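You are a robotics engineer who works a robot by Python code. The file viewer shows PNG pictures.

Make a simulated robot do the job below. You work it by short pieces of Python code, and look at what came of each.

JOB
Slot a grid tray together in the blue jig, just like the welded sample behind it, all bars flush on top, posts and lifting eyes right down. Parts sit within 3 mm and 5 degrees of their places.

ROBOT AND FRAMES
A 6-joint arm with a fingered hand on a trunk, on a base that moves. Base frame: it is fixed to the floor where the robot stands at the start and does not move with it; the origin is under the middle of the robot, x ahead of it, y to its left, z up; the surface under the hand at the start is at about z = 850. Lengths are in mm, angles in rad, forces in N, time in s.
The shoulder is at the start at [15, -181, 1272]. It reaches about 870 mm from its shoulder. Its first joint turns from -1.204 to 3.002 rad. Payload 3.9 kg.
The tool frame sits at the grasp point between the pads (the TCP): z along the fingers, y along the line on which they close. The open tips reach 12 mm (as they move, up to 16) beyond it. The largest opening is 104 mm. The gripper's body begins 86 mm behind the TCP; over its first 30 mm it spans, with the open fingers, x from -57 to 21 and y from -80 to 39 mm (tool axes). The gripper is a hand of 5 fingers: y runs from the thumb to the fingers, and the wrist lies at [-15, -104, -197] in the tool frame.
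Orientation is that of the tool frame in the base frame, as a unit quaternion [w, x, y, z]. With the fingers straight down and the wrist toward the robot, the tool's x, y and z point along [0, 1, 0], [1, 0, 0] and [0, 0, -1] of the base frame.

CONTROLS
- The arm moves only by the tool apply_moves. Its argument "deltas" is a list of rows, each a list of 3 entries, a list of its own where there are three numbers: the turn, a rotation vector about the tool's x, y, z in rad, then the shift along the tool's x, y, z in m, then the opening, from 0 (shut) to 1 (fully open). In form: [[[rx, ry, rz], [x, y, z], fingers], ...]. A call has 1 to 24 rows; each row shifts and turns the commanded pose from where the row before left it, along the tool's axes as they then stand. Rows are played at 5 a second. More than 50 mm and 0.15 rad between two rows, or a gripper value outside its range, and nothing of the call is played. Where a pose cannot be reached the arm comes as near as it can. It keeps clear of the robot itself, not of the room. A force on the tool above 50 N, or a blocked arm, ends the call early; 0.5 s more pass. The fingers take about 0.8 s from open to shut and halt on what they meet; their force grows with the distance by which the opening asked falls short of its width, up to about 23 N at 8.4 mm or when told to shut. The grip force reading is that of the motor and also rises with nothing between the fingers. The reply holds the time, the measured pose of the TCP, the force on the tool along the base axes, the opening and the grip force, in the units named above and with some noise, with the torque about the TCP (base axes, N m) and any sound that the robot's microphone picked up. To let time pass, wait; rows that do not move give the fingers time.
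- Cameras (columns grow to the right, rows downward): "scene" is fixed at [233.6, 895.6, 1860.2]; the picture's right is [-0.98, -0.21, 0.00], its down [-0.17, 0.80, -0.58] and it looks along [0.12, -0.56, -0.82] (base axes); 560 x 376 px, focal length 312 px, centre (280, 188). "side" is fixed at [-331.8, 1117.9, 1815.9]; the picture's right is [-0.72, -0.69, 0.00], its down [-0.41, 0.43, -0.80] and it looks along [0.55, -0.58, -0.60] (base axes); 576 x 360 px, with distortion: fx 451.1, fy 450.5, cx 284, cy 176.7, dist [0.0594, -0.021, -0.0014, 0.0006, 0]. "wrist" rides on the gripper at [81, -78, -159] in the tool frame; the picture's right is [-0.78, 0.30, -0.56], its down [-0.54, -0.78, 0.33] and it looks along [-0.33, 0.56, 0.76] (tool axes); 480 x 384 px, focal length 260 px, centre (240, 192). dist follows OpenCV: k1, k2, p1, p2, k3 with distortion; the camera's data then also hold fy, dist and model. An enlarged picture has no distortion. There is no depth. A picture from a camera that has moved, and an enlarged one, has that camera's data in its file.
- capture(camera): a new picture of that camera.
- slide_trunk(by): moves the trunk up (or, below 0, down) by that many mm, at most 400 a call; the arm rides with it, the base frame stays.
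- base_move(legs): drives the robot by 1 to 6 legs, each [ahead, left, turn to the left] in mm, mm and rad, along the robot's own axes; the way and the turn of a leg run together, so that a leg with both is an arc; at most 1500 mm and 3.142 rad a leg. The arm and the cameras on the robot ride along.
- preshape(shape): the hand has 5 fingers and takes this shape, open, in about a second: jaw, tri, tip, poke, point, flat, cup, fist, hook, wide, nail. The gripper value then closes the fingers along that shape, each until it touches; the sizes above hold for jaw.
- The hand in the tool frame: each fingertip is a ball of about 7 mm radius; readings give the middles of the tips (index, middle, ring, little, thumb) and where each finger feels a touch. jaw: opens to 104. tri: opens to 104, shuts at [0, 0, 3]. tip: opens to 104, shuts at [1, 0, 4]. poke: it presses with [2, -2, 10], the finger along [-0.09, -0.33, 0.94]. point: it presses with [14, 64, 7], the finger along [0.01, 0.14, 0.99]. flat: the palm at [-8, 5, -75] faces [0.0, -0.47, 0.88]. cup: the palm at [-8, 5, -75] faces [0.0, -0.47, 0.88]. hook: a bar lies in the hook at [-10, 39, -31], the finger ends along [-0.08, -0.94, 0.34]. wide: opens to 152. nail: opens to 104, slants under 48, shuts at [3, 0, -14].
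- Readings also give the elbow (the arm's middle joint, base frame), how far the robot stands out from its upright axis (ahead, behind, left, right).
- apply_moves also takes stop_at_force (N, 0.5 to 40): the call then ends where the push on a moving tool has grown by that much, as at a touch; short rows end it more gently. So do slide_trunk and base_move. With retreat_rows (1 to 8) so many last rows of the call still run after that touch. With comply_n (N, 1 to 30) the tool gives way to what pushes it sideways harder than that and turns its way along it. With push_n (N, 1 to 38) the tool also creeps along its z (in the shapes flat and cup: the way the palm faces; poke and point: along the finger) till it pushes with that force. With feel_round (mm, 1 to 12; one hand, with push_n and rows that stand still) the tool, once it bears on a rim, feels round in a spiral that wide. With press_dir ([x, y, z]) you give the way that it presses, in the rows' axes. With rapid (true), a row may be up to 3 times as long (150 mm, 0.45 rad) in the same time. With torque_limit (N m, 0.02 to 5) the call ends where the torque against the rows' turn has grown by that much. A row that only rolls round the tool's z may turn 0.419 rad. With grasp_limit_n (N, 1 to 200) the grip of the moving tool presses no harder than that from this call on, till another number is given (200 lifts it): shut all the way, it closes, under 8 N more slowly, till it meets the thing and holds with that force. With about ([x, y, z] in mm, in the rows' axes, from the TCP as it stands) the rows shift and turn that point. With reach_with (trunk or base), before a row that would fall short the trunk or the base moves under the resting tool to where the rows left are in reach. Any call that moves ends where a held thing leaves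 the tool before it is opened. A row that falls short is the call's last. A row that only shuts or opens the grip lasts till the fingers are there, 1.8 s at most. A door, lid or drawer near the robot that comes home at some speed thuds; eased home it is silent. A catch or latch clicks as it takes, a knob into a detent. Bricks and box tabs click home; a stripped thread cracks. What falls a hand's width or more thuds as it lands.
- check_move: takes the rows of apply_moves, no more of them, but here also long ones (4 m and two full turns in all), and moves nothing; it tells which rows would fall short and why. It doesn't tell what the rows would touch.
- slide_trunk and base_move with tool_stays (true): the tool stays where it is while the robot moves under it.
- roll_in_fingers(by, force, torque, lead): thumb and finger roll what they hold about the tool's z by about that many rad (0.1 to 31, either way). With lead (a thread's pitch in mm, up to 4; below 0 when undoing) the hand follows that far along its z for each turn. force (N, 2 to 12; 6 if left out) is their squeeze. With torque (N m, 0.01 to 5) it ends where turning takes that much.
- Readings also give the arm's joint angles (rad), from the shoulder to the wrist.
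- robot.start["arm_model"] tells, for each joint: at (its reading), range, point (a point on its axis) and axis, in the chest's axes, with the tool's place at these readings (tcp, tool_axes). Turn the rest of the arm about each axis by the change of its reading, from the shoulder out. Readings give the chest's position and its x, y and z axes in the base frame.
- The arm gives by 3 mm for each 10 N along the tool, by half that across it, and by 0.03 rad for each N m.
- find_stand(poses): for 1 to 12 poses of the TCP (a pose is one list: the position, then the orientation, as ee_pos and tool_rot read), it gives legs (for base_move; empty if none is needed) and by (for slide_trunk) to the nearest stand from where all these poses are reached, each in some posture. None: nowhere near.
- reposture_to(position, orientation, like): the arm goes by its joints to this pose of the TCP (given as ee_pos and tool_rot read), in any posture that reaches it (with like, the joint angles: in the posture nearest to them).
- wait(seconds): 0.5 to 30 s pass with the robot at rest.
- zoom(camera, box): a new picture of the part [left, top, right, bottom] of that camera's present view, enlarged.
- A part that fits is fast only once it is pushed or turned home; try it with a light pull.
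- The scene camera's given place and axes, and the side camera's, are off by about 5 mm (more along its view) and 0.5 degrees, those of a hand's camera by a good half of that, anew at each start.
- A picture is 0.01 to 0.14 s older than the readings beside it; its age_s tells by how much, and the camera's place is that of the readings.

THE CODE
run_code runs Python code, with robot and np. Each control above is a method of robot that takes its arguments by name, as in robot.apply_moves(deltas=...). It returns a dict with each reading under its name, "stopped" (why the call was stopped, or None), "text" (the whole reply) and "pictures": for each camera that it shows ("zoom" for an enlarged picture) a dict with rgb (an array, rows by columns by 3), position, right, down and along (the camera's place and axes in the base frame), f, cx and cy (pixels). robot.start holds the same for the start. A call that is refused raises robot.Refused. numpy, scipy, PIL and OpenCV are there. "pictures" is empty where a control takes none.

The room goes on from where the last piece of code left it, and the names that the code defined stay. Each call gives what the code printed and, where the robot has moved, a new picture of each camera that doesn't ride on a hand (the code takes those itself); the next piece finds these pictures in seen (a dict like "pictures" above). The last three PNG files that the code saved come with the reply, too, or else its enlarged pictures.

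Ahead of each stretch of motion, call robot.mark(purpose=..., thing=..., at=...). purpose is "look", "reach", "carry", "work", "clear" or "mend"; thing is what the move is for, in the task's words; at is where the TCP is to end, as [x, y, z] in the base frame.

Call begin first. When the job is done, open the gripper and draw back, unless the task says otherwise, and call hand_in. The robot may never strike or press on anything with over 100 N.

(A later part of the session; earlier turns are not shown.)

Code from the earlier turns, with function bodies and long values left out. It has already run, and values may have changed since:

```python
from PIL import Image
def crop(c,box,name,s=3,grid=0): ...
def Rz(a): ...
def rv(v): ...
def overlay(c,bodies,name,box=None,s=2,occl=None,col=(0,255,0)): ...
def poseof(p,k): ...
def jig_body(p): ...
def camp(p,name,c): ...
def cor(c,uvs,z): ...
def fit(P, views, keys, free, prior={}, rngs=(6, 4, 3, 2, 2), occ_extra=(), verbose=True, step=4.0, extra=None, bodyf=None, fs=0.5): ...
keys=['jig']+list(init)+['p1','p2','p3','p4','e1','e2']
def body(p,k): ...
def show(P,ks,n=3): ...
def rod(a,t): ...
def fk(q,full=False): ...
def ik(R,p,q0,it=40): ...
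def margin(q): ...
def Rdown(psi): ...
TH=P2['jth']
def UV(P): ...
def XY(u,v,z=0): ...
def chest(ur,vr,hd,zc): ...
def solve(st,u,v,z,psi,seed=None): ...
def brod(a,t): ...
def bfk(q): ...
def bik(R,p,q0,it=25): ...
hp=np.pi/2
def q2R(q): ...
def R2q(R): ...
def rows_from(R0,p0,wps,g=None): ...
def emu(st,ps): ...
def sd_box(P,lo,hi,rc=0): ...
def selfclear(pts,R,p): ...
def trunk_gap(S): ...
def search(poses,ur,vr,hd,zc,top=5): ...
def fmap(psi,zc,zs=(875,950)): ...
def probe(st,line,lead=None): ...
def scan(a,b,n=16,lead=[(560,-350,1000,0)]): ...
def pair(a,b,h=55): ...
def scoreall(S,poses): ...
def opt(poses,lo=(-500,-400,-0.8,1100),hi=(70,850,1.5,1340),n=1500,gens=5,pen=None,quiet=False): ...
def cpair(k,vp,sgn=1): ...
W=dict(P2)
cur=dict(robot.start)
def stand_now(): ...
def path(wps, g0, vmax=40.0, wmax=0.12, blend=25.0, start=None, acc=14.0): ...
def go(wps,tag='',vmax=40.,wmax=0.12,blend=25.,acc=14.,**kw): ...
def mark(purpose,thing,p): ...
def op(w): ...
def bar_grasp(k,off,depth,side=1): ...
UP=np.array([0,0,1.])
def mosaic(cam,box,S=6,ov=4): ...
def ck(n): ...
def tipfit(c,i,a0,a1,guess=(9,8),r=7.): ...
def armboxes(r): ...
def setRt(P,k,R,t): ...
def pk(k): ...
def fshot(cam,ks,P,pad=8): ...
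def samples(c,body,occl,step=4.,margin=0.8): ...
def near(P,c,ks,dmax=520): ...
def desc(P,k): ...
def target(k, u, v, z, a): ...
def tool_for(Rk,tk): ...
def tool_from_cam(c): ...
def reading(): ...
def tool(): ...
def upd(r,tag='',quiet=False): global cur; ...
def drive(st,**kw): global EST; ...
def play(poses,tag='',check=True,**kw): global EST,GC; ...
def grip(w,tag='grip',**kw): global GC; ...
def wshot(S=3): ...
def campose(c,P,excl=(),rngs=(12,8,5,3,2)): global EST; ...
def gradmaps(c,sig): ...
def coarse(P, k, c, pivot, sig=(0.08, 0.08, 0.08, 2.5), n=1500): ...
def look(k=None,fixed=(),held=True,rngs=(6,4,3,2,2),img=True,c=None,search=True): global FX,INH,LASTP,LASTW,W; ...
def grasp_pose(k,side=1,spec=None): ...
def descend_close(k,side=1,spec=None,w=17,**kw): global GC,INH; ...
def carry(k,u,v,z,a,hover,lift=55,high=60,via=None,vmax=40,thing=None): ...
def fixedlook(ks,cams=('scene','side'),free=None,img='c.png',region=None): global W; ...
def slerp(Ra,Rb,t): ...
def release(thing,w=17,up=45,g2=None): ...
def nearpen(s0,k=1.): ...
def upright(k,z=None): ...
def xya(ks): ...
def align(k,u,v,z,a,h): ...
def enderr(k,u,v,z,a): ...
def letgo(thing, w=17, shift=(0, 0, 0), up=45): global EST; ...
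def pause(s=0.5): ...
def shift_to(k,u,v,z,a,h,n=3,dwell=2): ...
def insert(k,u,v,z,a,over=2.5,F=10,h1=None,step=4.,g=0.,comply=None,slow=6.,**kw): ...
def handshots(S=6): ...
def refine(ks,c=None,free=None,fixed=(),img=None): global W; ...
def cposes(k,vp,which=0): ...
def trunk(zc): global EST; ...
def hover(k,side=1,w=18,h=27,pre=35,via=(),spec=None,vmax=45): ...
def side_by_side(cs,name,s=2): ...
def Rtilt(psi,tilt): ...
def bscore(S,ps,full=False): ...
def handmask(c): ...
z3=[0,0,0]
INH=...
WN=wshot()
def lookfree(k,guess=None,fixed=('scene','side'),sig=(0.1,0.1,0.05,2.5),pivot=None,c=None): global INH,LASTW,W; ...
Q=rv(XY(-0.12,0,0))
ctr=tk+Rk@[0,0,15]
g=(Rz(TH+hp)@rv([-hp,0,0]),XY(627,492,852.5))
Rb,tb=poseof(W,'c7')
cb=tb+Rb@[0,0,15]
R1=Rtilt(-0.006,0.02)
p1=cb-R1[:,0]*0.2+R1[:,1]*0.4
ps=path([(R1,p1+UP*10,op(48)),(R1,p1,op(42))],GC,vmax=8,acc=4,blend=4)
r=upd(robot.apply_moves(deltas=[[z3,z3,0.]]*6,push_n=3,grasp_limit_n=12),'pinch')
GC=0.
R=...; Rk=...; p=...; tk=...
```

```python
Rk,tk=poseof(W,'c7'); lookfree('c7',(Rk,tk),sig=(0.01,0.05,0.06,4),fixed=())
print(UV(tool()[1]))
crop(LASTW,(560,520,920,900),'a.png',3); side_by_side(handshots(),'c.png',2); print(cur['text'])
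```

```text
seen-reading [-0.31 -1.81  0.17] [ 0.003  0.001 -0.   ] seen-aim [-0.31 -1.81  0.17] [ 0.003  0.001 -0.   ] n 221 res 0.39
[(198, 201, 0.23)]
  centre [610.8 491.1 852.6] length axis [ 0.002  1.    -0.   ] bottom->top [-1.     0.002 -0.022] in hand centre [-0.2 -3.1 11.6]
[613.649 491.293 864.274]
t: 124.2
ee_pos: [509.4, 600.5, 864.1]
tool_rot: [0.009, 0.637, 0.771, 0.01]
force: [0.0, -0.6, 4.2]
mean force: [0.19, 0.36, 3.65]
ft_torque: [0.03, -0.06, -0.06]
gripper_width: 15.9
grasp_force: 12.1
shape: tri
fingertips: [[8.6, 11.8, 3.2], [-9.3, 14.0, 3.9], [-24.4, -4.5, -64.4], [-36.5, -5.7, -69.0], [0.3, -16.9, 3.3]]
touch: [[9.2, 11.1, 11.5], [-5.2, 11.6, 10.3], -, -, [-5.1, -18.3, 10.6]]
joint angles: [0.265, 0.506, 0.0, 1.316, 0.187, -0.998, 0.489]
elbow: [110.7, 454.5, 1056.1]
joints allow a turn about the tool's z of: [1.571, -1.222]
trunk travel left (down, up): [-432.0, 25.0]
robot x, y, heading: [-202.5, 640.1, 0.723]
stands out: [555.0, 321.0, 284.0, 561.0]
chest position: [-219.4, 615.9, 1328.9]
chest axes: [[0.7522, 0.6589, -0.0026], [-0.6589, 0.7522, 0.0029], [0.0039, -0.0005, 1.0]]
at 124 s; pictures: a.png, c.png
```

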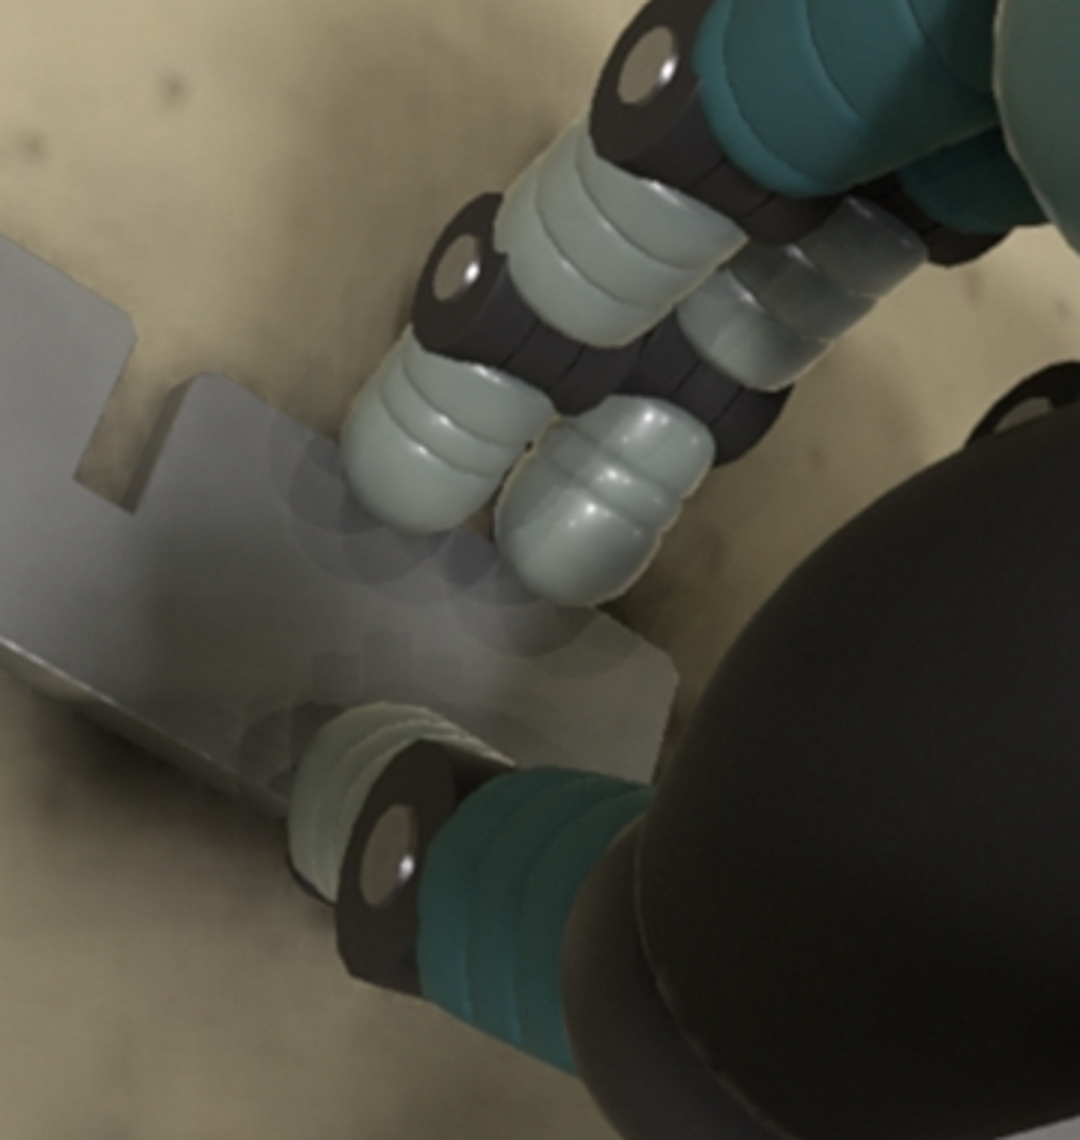

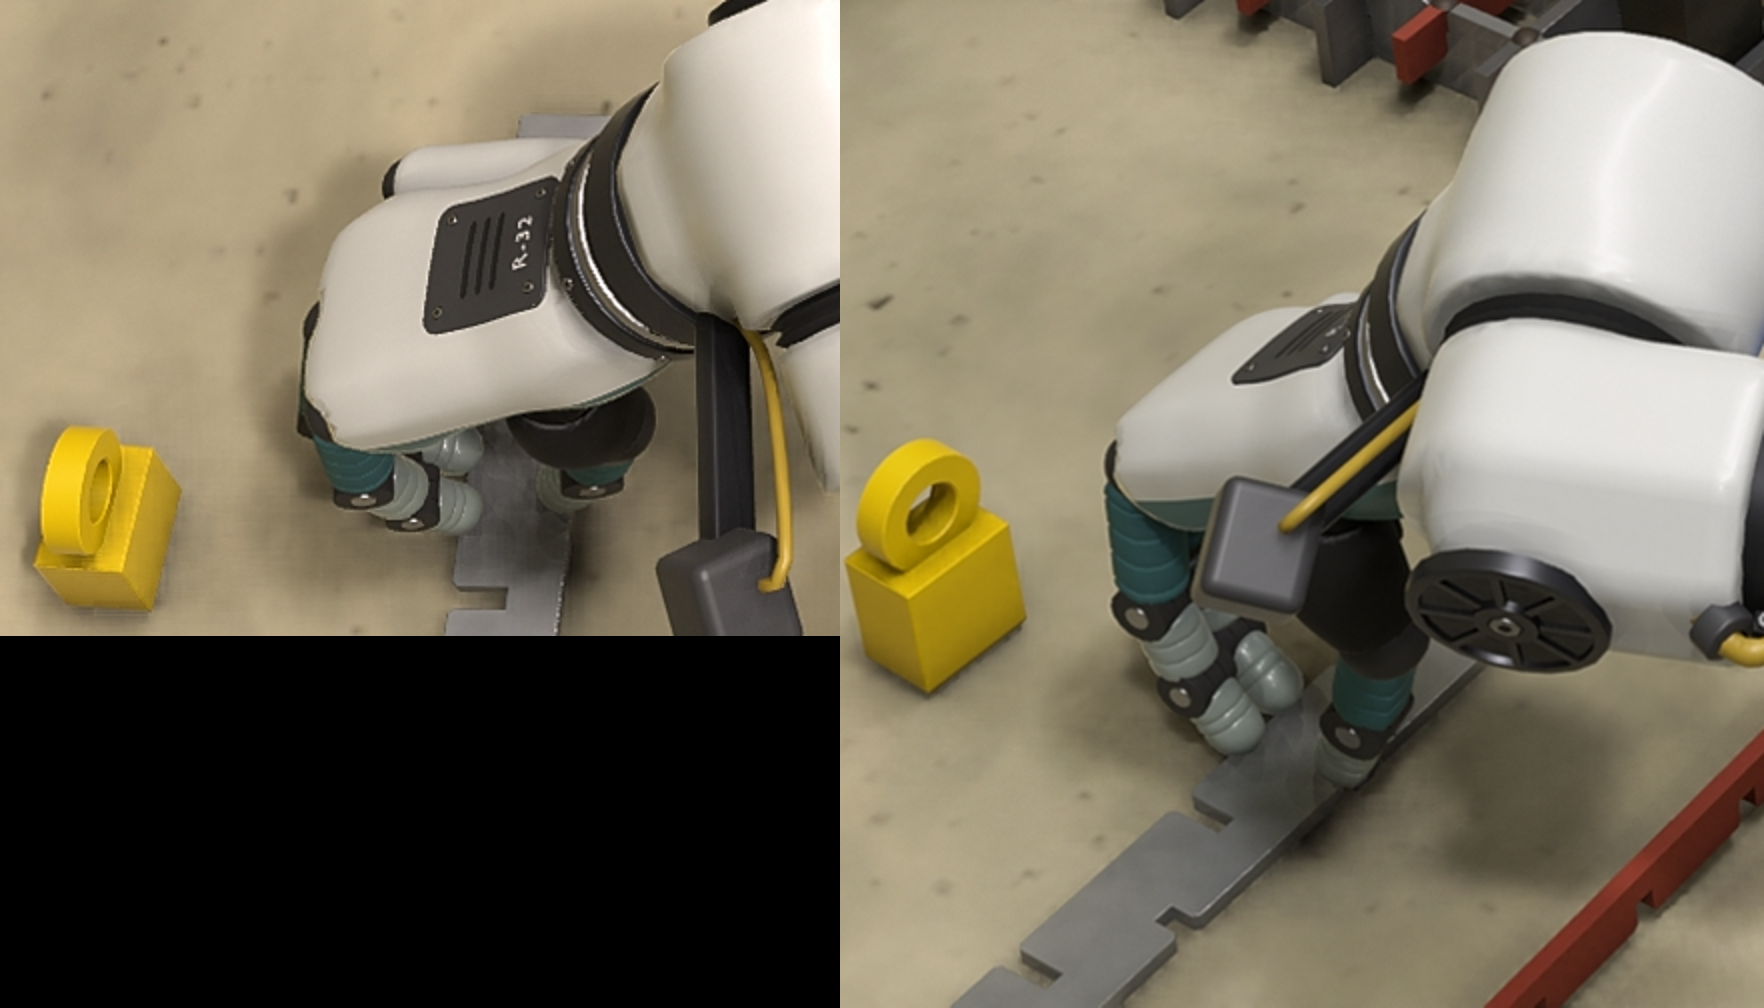

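```python
R,p=tool(); Rk,tk=poseof(W,'c7')
play([(R,p+UP*4,0.),(R,p+UP*9,0.),(R,p+UP*12,0.)]+[(R,p+UP*12,0.)]*3,'lift'); print(cur['fingertips'],cur.get('touch'),cur.get('mean force'))
lookfree('c7',(Rk,tk+UP*8),sig=(0.05,0.05,0.04,4),fixed=('side',))
```

```text
lift t 125.5 uvz [613.4 492.2 874.7] rot [-0.003 -0.021  0.001] F [-0.7  0.3 -3.1] T [ 0.01 -0.02  0.01] w 15.6 12.7 stop: None []
   n 6 reading-aim [-0.28  0.9  -1.57] [-0.006  0.005  0.002]
[[7.4, 6.1, 0.7], [-8.1, 17.2, 4.5], [-24.8, -5.4, -66.6], [-36.5, -5.1, -69.2], [0.1, -14.2, 2.7]] [None, [-5.2, 14.5, 12.7], None, None, [-5.6, -14.9, 9.8]] [-0.14, 0.06, -2.26]
  seen-reading [ 0.27 -0.7  -0.2 ] [ 0.003  0.002 -0.002] seen-aim [-0.01  0.2  -1.77] [-0.002  0.006 -0.   ] n 205 res 0.36
[(179, 195, 0.22), (155, 162, 0.27)]
  centre [613.7 491.2 860.9] length axis [-0.049  0.996 -0.078] bottom->top [-0.996 -0.043  0.074] in hand centre [-0.3 -0.2 13.6]
at 126 s; pictures: scene, side, a.png, b.png
```

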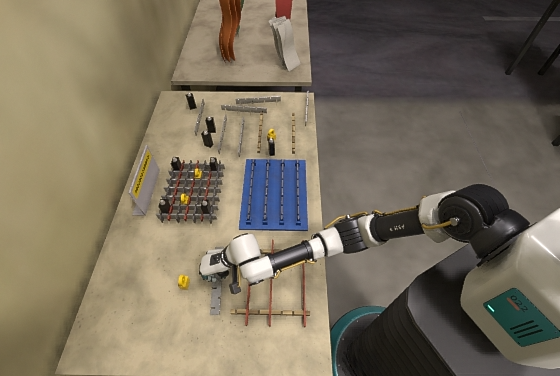

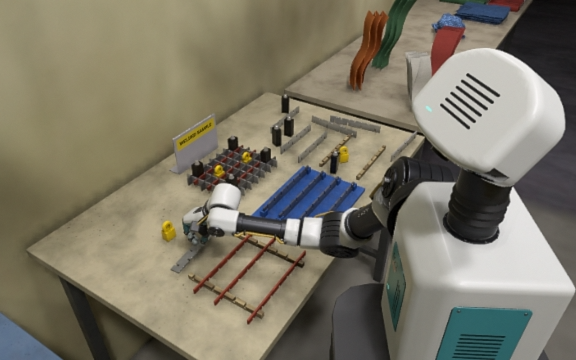

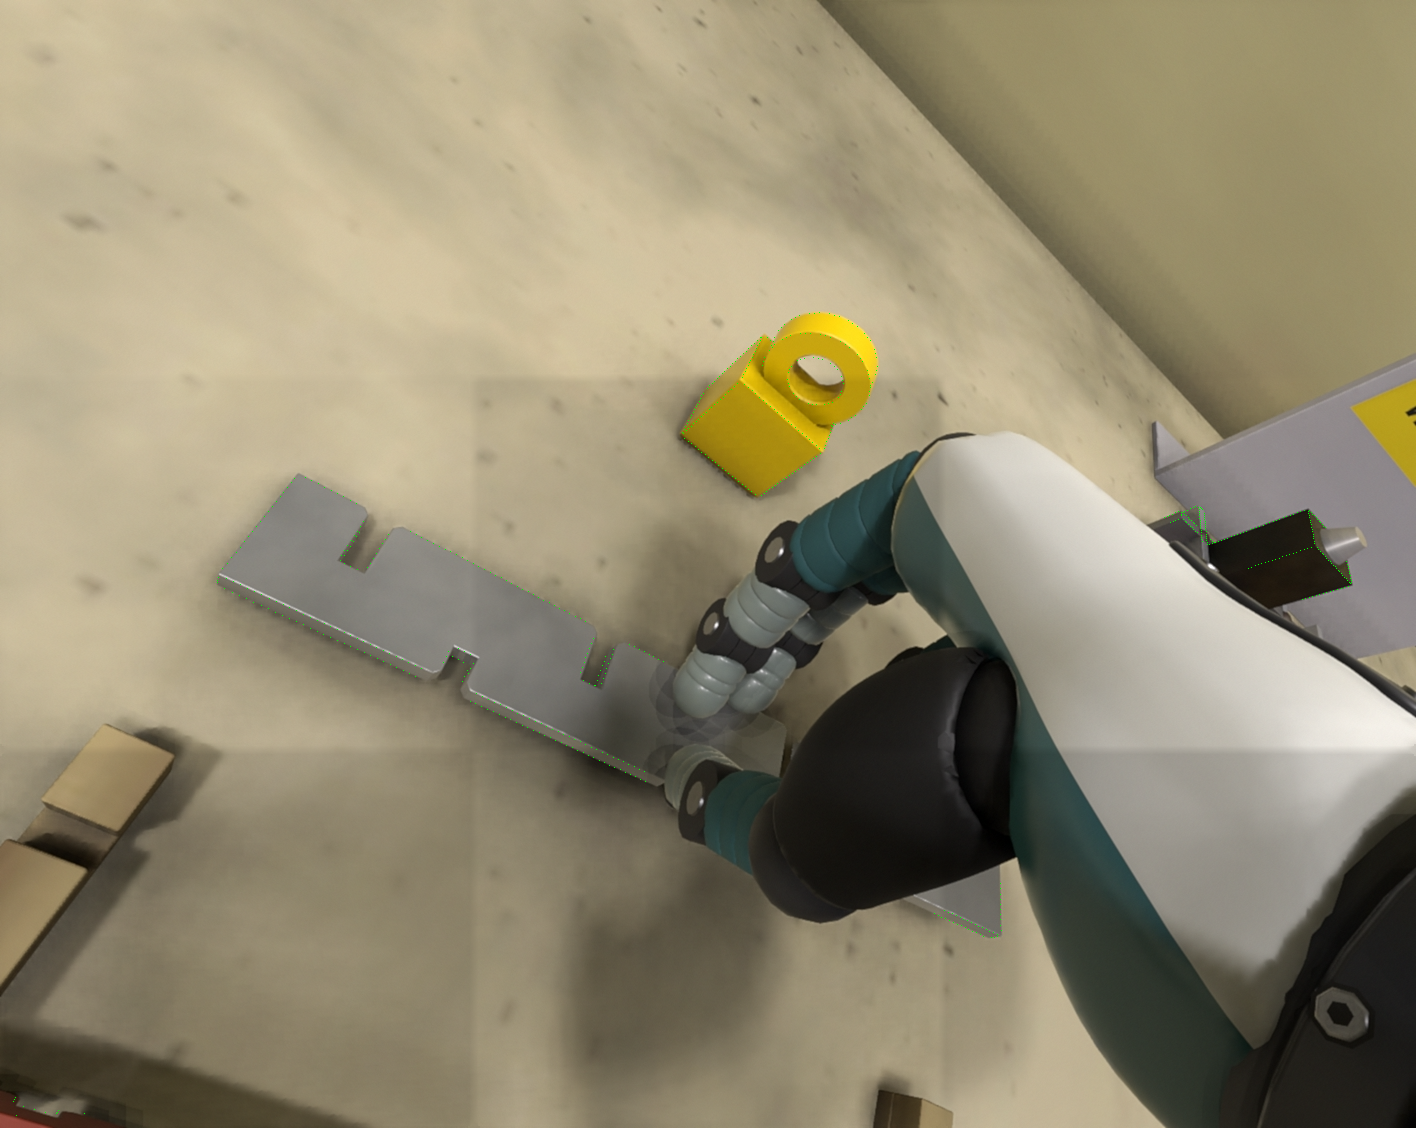

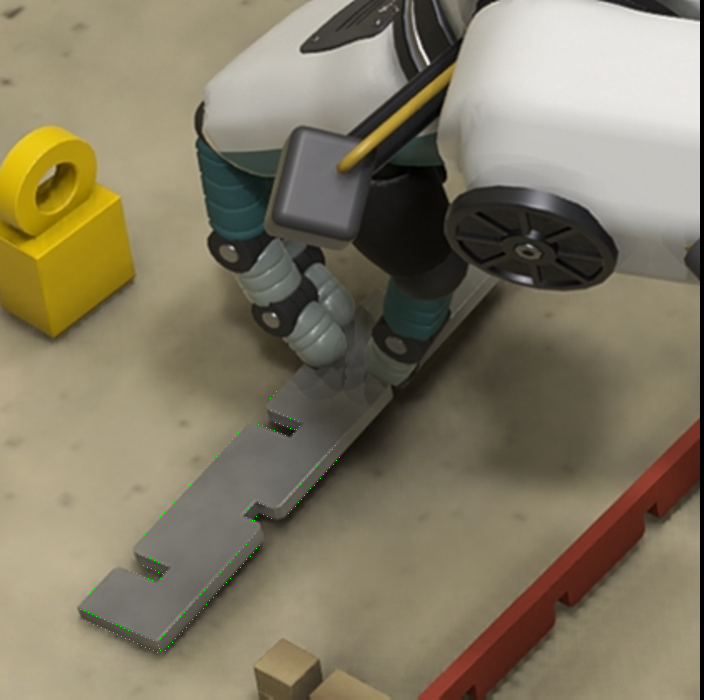

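```python
R,p=tool(); R1=Rz(-0.25)@R; p1=XY(565,462,p[2]+4.5)
mark('mend','fallen cross bar',p1-UP*4)
ps=path([(R,p+UP*4.5+XY(-4,-3),0.),(R1,p1,0.)],0.,vmax=11,wmax=0.045,acc=4,blend=3)
play(ps+[(R1,p1-UP*2.5,0.),(R1,p1-UP*4.2,0.),(R1,p1-UP*4.2,0.)],'slide'); print(cur['fingertips'],cur.get('touch'),cur.get('mean force'))
R,p=tool(); lookfree('c7',(R@INH[0],p+R@INH[1]),sig=(0.05,0.05,0.05,4),fixed=('side',))
```

```text
slide t 128.1 uvz [565.2 463.4 876.9] rot [-0.005 -0.025 -0.25 ] F [-1.1 -0.6  2.3] T [-0.03 -0.04 -0.01] w 15.5 11.3 stop: None []
   n 12 reading-aim [0.24 1.39 2.1 ] [-0.003 -0.005  0.002]
[[7.4, 6.1, 0.7], [-8.1, 17.2, 4.5], [-24.8, -5.4, -66.6], [-36.5, -5.1, -69.2], [0.1, -14.2, 2.7]] [None, [-4.5, 14.6, 11.7], None, None, [-6.1, -15.6, 10.1]] None
  seen-reading [-0.97 -1.49 -0.86] [ 0.001  0.001 -0.001] seen-aim [-0.73 -0.1   1.24] [-0.002 -0.005  0.   ] n 1363 res 0.46
[(174, 193, 0.21), (117, 122, 0.24)]
  centre [563.9 461.5 862.7] length axis [ 0.197  0.976 -0.095] bottom->top [-0.978  0.203  0.058] in hand centre [-0.5 -0.6 13.3]
at 128 s; pictures: scene, side, a.png, b.png
```

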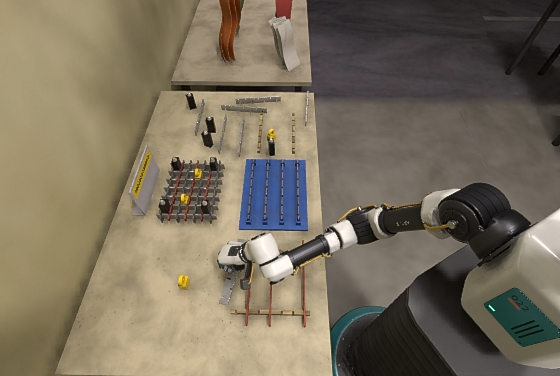

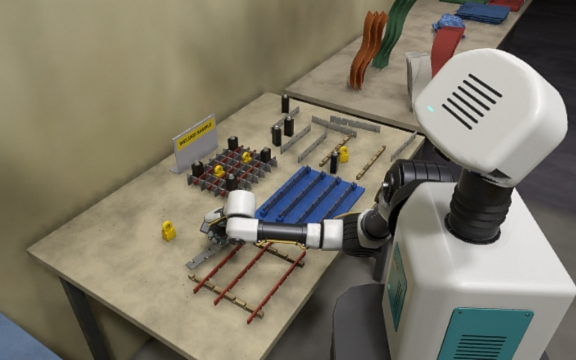

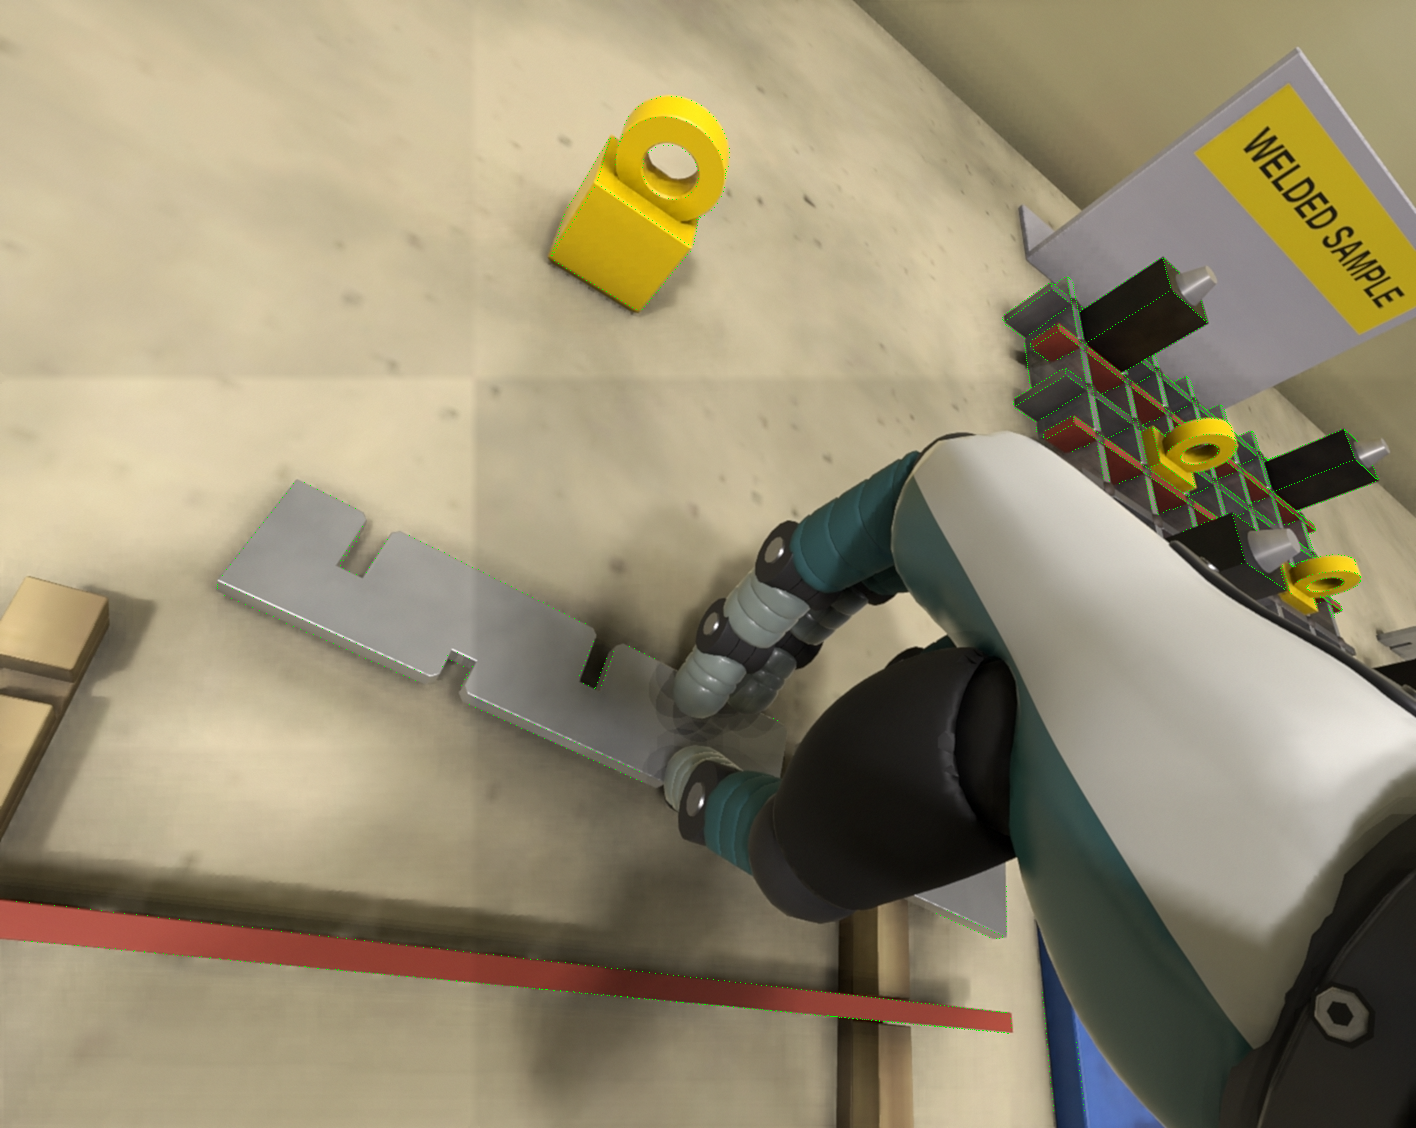

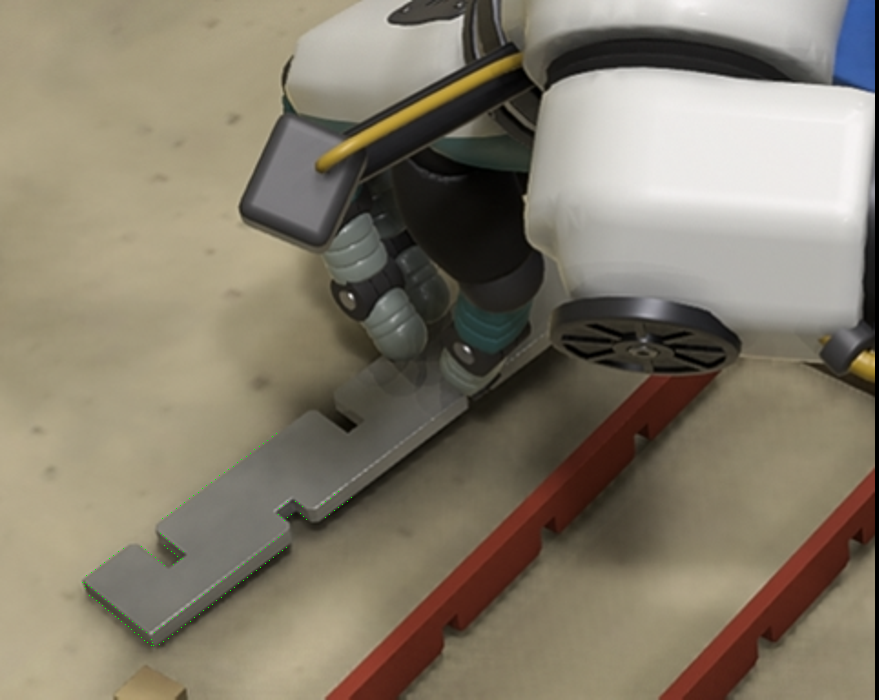

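```python
R,p=tool(); mark('mend','fallen cross bar',p-UP*11)
play([(R,p+UP*1,op(25)),(R,p+UP*2.5,op(44)),(R,p+UP*3,op(44)),(R,p+UP*3,op(44))],'open',check=False); print(cur['fingertips'],cur.get('touch'))
Rk,tk=poseof(W,'c7'); lookfree('c7',(Rk,tk),sig=(0.02,0.04,0.02,2),fixed=())
Rk,tk=poseof(W,'c7'); cb=tk+Rk@[0,0,15]
x=Rk[:,0]; y=-Rk[:,2]; y=y-UP*y[2]; y-=x*(y@x); y/=np.linalg.norm(y); R1=np.stack([x,y,np.cross(x,y)],1)
p1=cb-R1@np.array([0.2,-0.4,2.3]); print(UV(p1),UV(R1[:,2]))
R,p=tool()
ps=path([(R1,p1+(p-p1)*[0.2,0.2,0.5],op(44)),(R1,p1,op(44))],GC,vmax=6,wmax=0.04,acc=3,blend=2); play(ps+[ps[-1]],'down',stop_at_force=4); print(cur['fingertips'],cur.get('touch'))
lookfree('c7',(Rk,tk),sig=(0.01,0.01,0.01,1),fixed=())
```

```text
open t 131.2 uvz [565.  462.4 876.4] rot [-0.005 -0.019 -0.25 ] F [-0.1  0.8  0.5] T [-0.    0.03 -0.04] w 41.5 0.0 stop: None []
   n 4 reading-aim [ 0.68  0.53 -2.64] [-0.     0.005  0.001]
[[7.8, 27.7, 5.4], [-7.8, 29.2, 4.3], [-25.4, -7.2, -55.8], [-36.1, -8.0, -62.1], [-0.2, -30.8, 2.9]] None
  seen-reading [ 0.42 -0.55 -0.36] [ 0.001 -0.002 -0.001] seen-aim [ 1.1  -0.03 -3.  ] [0.001 0.003 0.   ] n 1320 res 0.48
[(213, 234, 0.22)]
  centre [563.1 461.7 862.3] length axis [ 0.201  0.976 -0.089] bottom->top [-0.98   0.199 -0.023] in hand centre [-0.7 -2.4 13.7]
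[563.517 461.615 864.601] [-0.018 -0.087 -0.996]
down t 132.8 uvz [562.8 462.3 866.4] rot [-0.092  0.01  -0.206] F [ 0.1 -0.3 -0.2] T [ 0.    0.02 -0.01] w 41.4 0.0 stop: None []
   n 7 reading-aim [-0.72  0.72  1.8 ] [-0.003  0.001 -0.003]
[[7.8, 27.7, 5.4], [-7.8, 29.2, 4.3], [-25.4, -7.2, -55.8], [-36.1, -8.0, -62.1], [-0.2, -30.8, 2.9]] None
  seen-reading [-0.11 -0.29 -1.1 ] [ 0.002 -0.001 -0.002] seen-aim [-0.83  0.44  0.7 ] [-0.     0.    -0.005] n 1137 res 0.48
[(210, 226, 0.24)]
  centre [563.2 461.7 862.3] length axis [ 0.201  0.975 -0.09 ] bottom->top [-0.979  0.199 -0.029] in hand centre [0.  0.6 3. ]
at 133 s; pictures: scene, side, a.png
```

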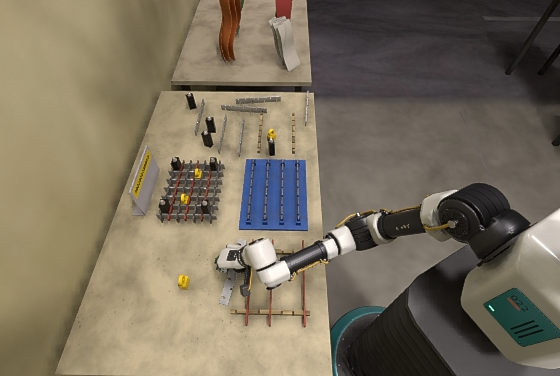

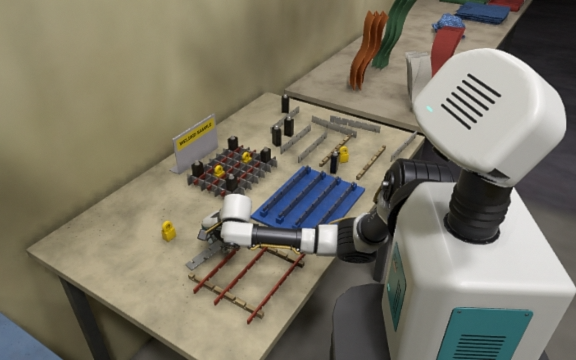

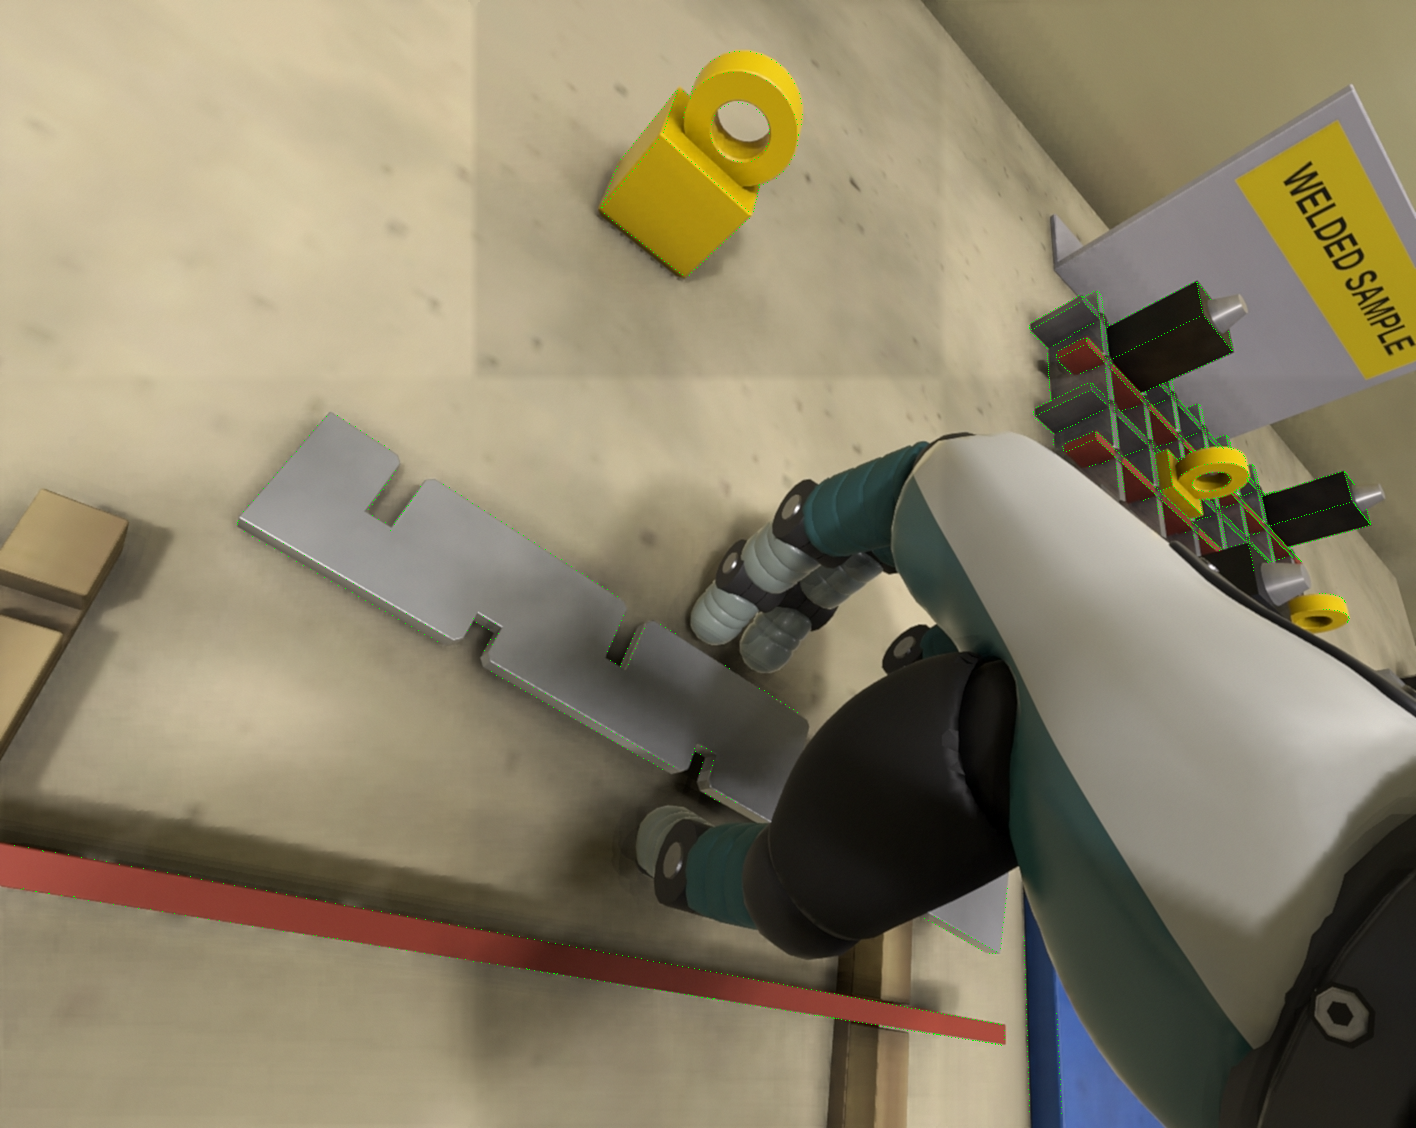

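```python
R,p=tool(); p1=p-UP*0.5+R[:,1]*0.9
play([(R,p1,op(44)),(R,p1,0.)],'pinch',grasp_limit_n=12); print(cur['fingertips'],cur.get('touch'))
if cur.get('touch') and all(cur['touch'][i] for i in(0,1,4)):
    R1=Rdown(TH-0.17); p2=p1+UP*24+XY(-8,4)
    ps=path([(slerp(R,R1,0.5),p1+UP*12,0.),(R1,p2,0.)],0.,vmax=9,wmax=0.04,acc=4,blend=4); play(ps+[ps[-1]],'lift'); print(cur['fingertips'],cur.get('touch'))
    R,p=tool(); lookfree('c7',(R@INH[0],p+R@(INH[1]-[0,1,0])),sig=(0.05,0.05,0.05,2),fixed=('side',))
```

```text
pinch t 134.5 uvz [564.4 463.8 865.6] rot [-0.092  0.01  -0.203] F [0.2 0.3 0.3] T [ 0.03 -0.02  0.03] w 23.4 11.9 stop: None []
   n 2 reading-aim [0.83 1.89 0.8 ] [-0.002  0.001  0.004]
[[9.3, 18.3, 4.0], [-7.8, 18.8, 3.2], [-24.9, -6.5, -61.4], [-35.1, -7.3, -66.5], [0.6, -19.9, 2.6]] [[8.1, 14.0, 4.6], [-8.0, 13.9, 4.3], None, None, [0.5, -16.0, 3.2]]
lift t 135.9 uvz [557.5 466.5 889.4] rot [-0.004 -0.001 -0.165] F [ 0.4  0.6 -2.7] T [-0.01  0.    0.02] w 22.7 12.0 stop: None []
   n 6 reading-aim [1.93 0.65 0.6 ] [-0.004 -0.001  0.005]
[[7.7, 18.0, 3.7], [-7.8, 18.8, 3.2], [-25.0, -5.0, -65.3], [-37.3, -6.6, -71.0], [0.5, -20.0, 2.9]] [[8.9, 14.8, 4.6], [-8.0, 14.0, 3.8], None, None, [1.3, -15.9, 2.7]]
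  seen-reading [-1.57 -0.66 -1.3 ] [ 0.002 -0.002 -0.003] seen-aim [ 0.36 -0.01 -0.7 ] [-0.003 -0.002  0.002] n 1227 res 0.48
[(171, 200, 0.21), (129, 134, 0.21)]
  centre [555.  466.1 885.1] length axis [ 0.19   0.981 -0.039] bottom->top [-0.982  0.189 -0.013] in hand centre [ 0.1 -1.   3. ]
at 136 s; pictures: scene, side, a.png, b.png
```

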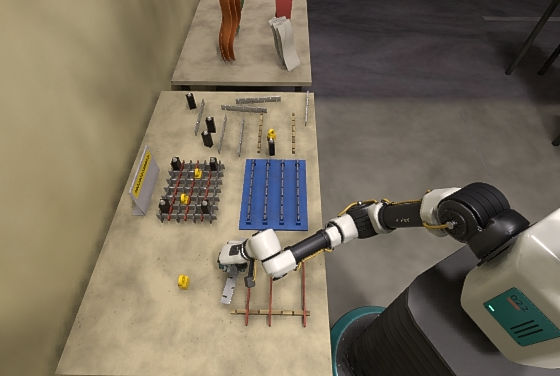

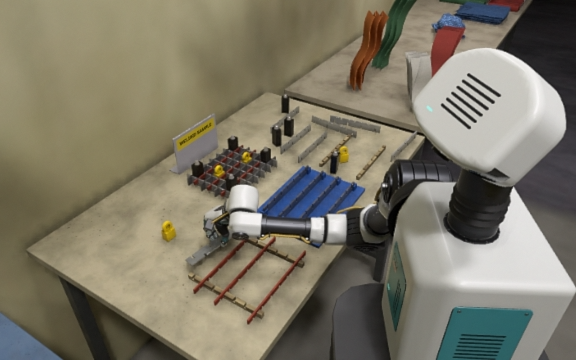

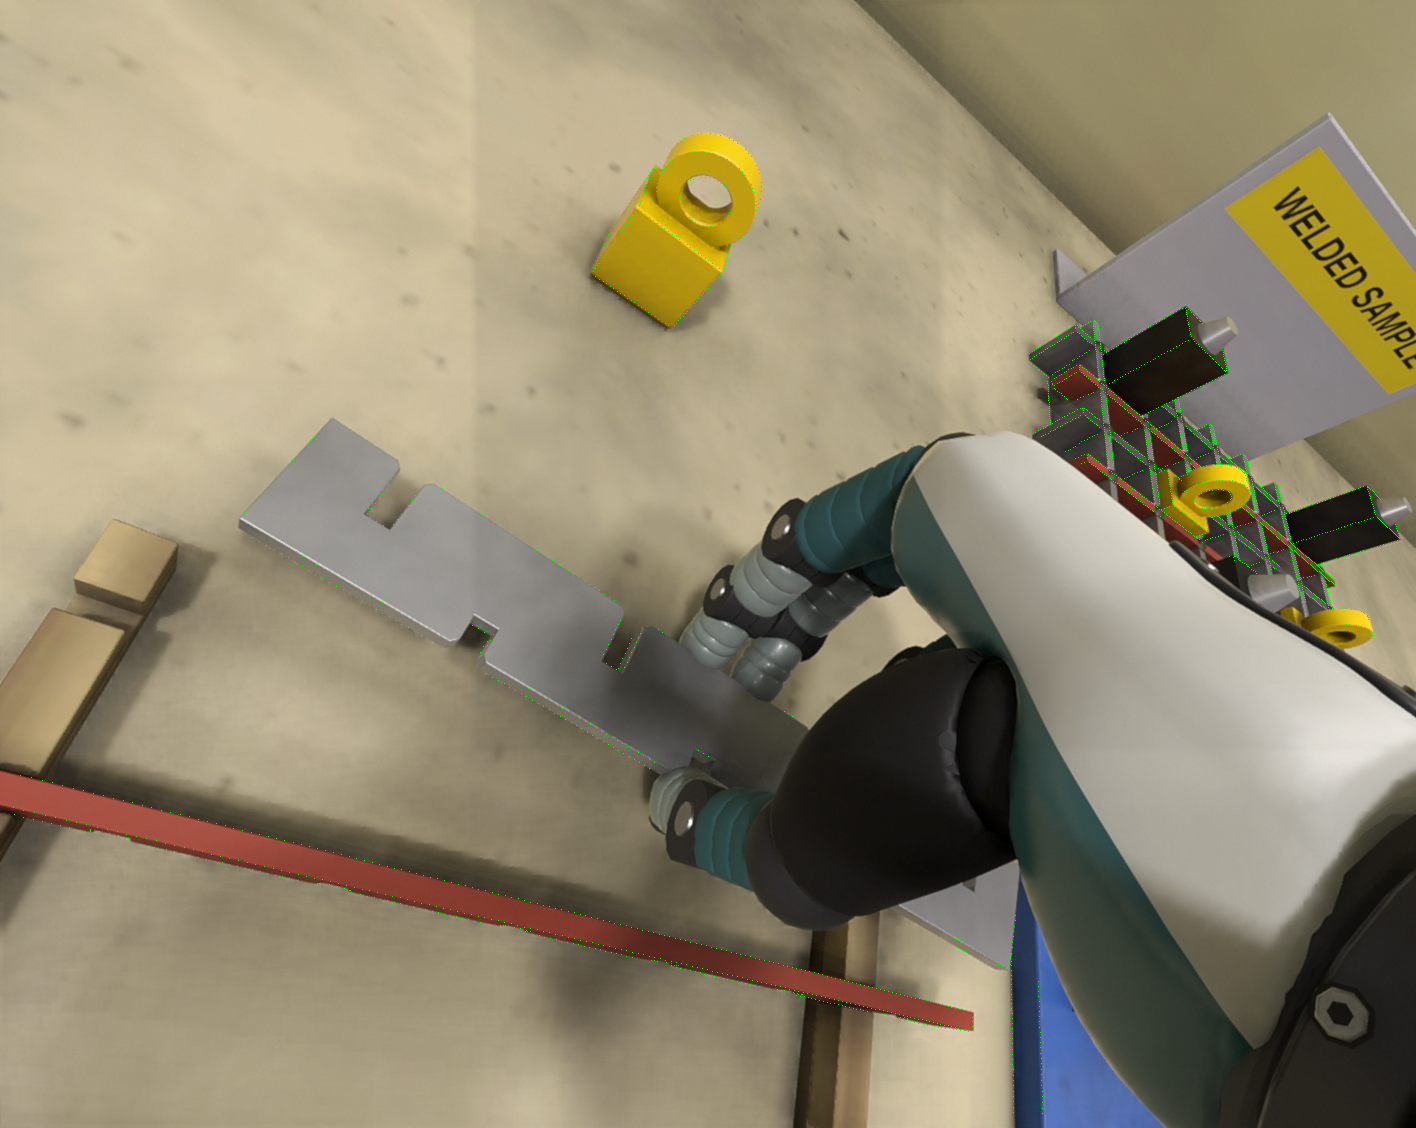

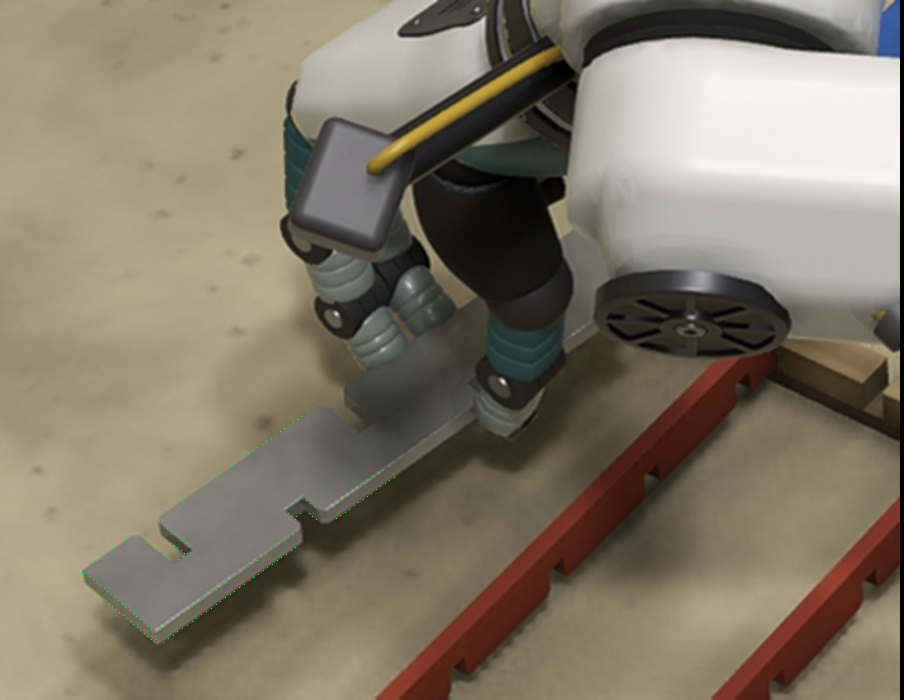

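```python
import time
print(cur['text'])
lookfree('c7',fixed=('scene','side'))
m=mosaic('scene',[120,80,330,350],4)
print(type(m), m.keys() if isinstance(m,dict) else None)
```

```text
t: 135.9
ee_pos: [459.0, 563.7, 889.4]
tool_rot: [0.002, 0.698, 0.716, -0.001]
force: [0.3, 0.7, -2.7]
ft_torque: [-0.01, 0.0, 0.02]
gripper_width: 22.7
grasp_force: 12.0
shape: tri
fingertips: [[7.7, 18.0, 3.7], [-7.8, 18.8, 3.2], [-25.0, -5.0, -65.3], [-37.3, -6.6, -71.0], [0.5, -20.0, 2.9]]
touch: [[8.9, 14.8, 4.6], [-8.0, 14.0, 3.8], -, -, [1.3, -15.9, 2.7]]
joint angles: [0.045, 0.597, 0.0, 1.632, 0.145, -1.19, 0.794]
elbow: [81.4, 396.7, 1056.9]
joints allow a turn about the tool's z of: [2.094, -2.094]
trunk travel left (down, up): [-432.0, 25.0]
robot x, y, heading: [-202.5, 640.1, 0.723]
stands out: [493.0, 321.0, 284.0, 552.0]
chest position: [-218.7, 615.7, 1329.5]
chest axes: [[0.7522, 0.6589, -0.0027], [-0.6589, 0.7522, 0.0038], [0.0045, -0.001, 1.0]]
  seen-reading [-1.57 -0.67 -1.3 ] [ 0.002 -0.002 -0.003] seen-aim [-0.   -0.01  0.  ] [-0.  0.  0.] n 1225 res 0.49
[(175, 202, 0.22), (91, 91, 0.54), (129, 134, 0.21)]
  centre [554.9 466.2 885.1] length axis [ 0.189  0.981 -0.039] bottom->top [-0.982  0.189 -0.012] in hand centre [ 0.2 -1.   3. ]
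<class 'dict'> dict_keys(['rgb', 'position', 'right', 'down', 'along', 'f', 'cx', 'cy', 'cam', 'tool', 'tips', 'reading', 'g'])
at 136 s; pictures: a.png, b.png
```

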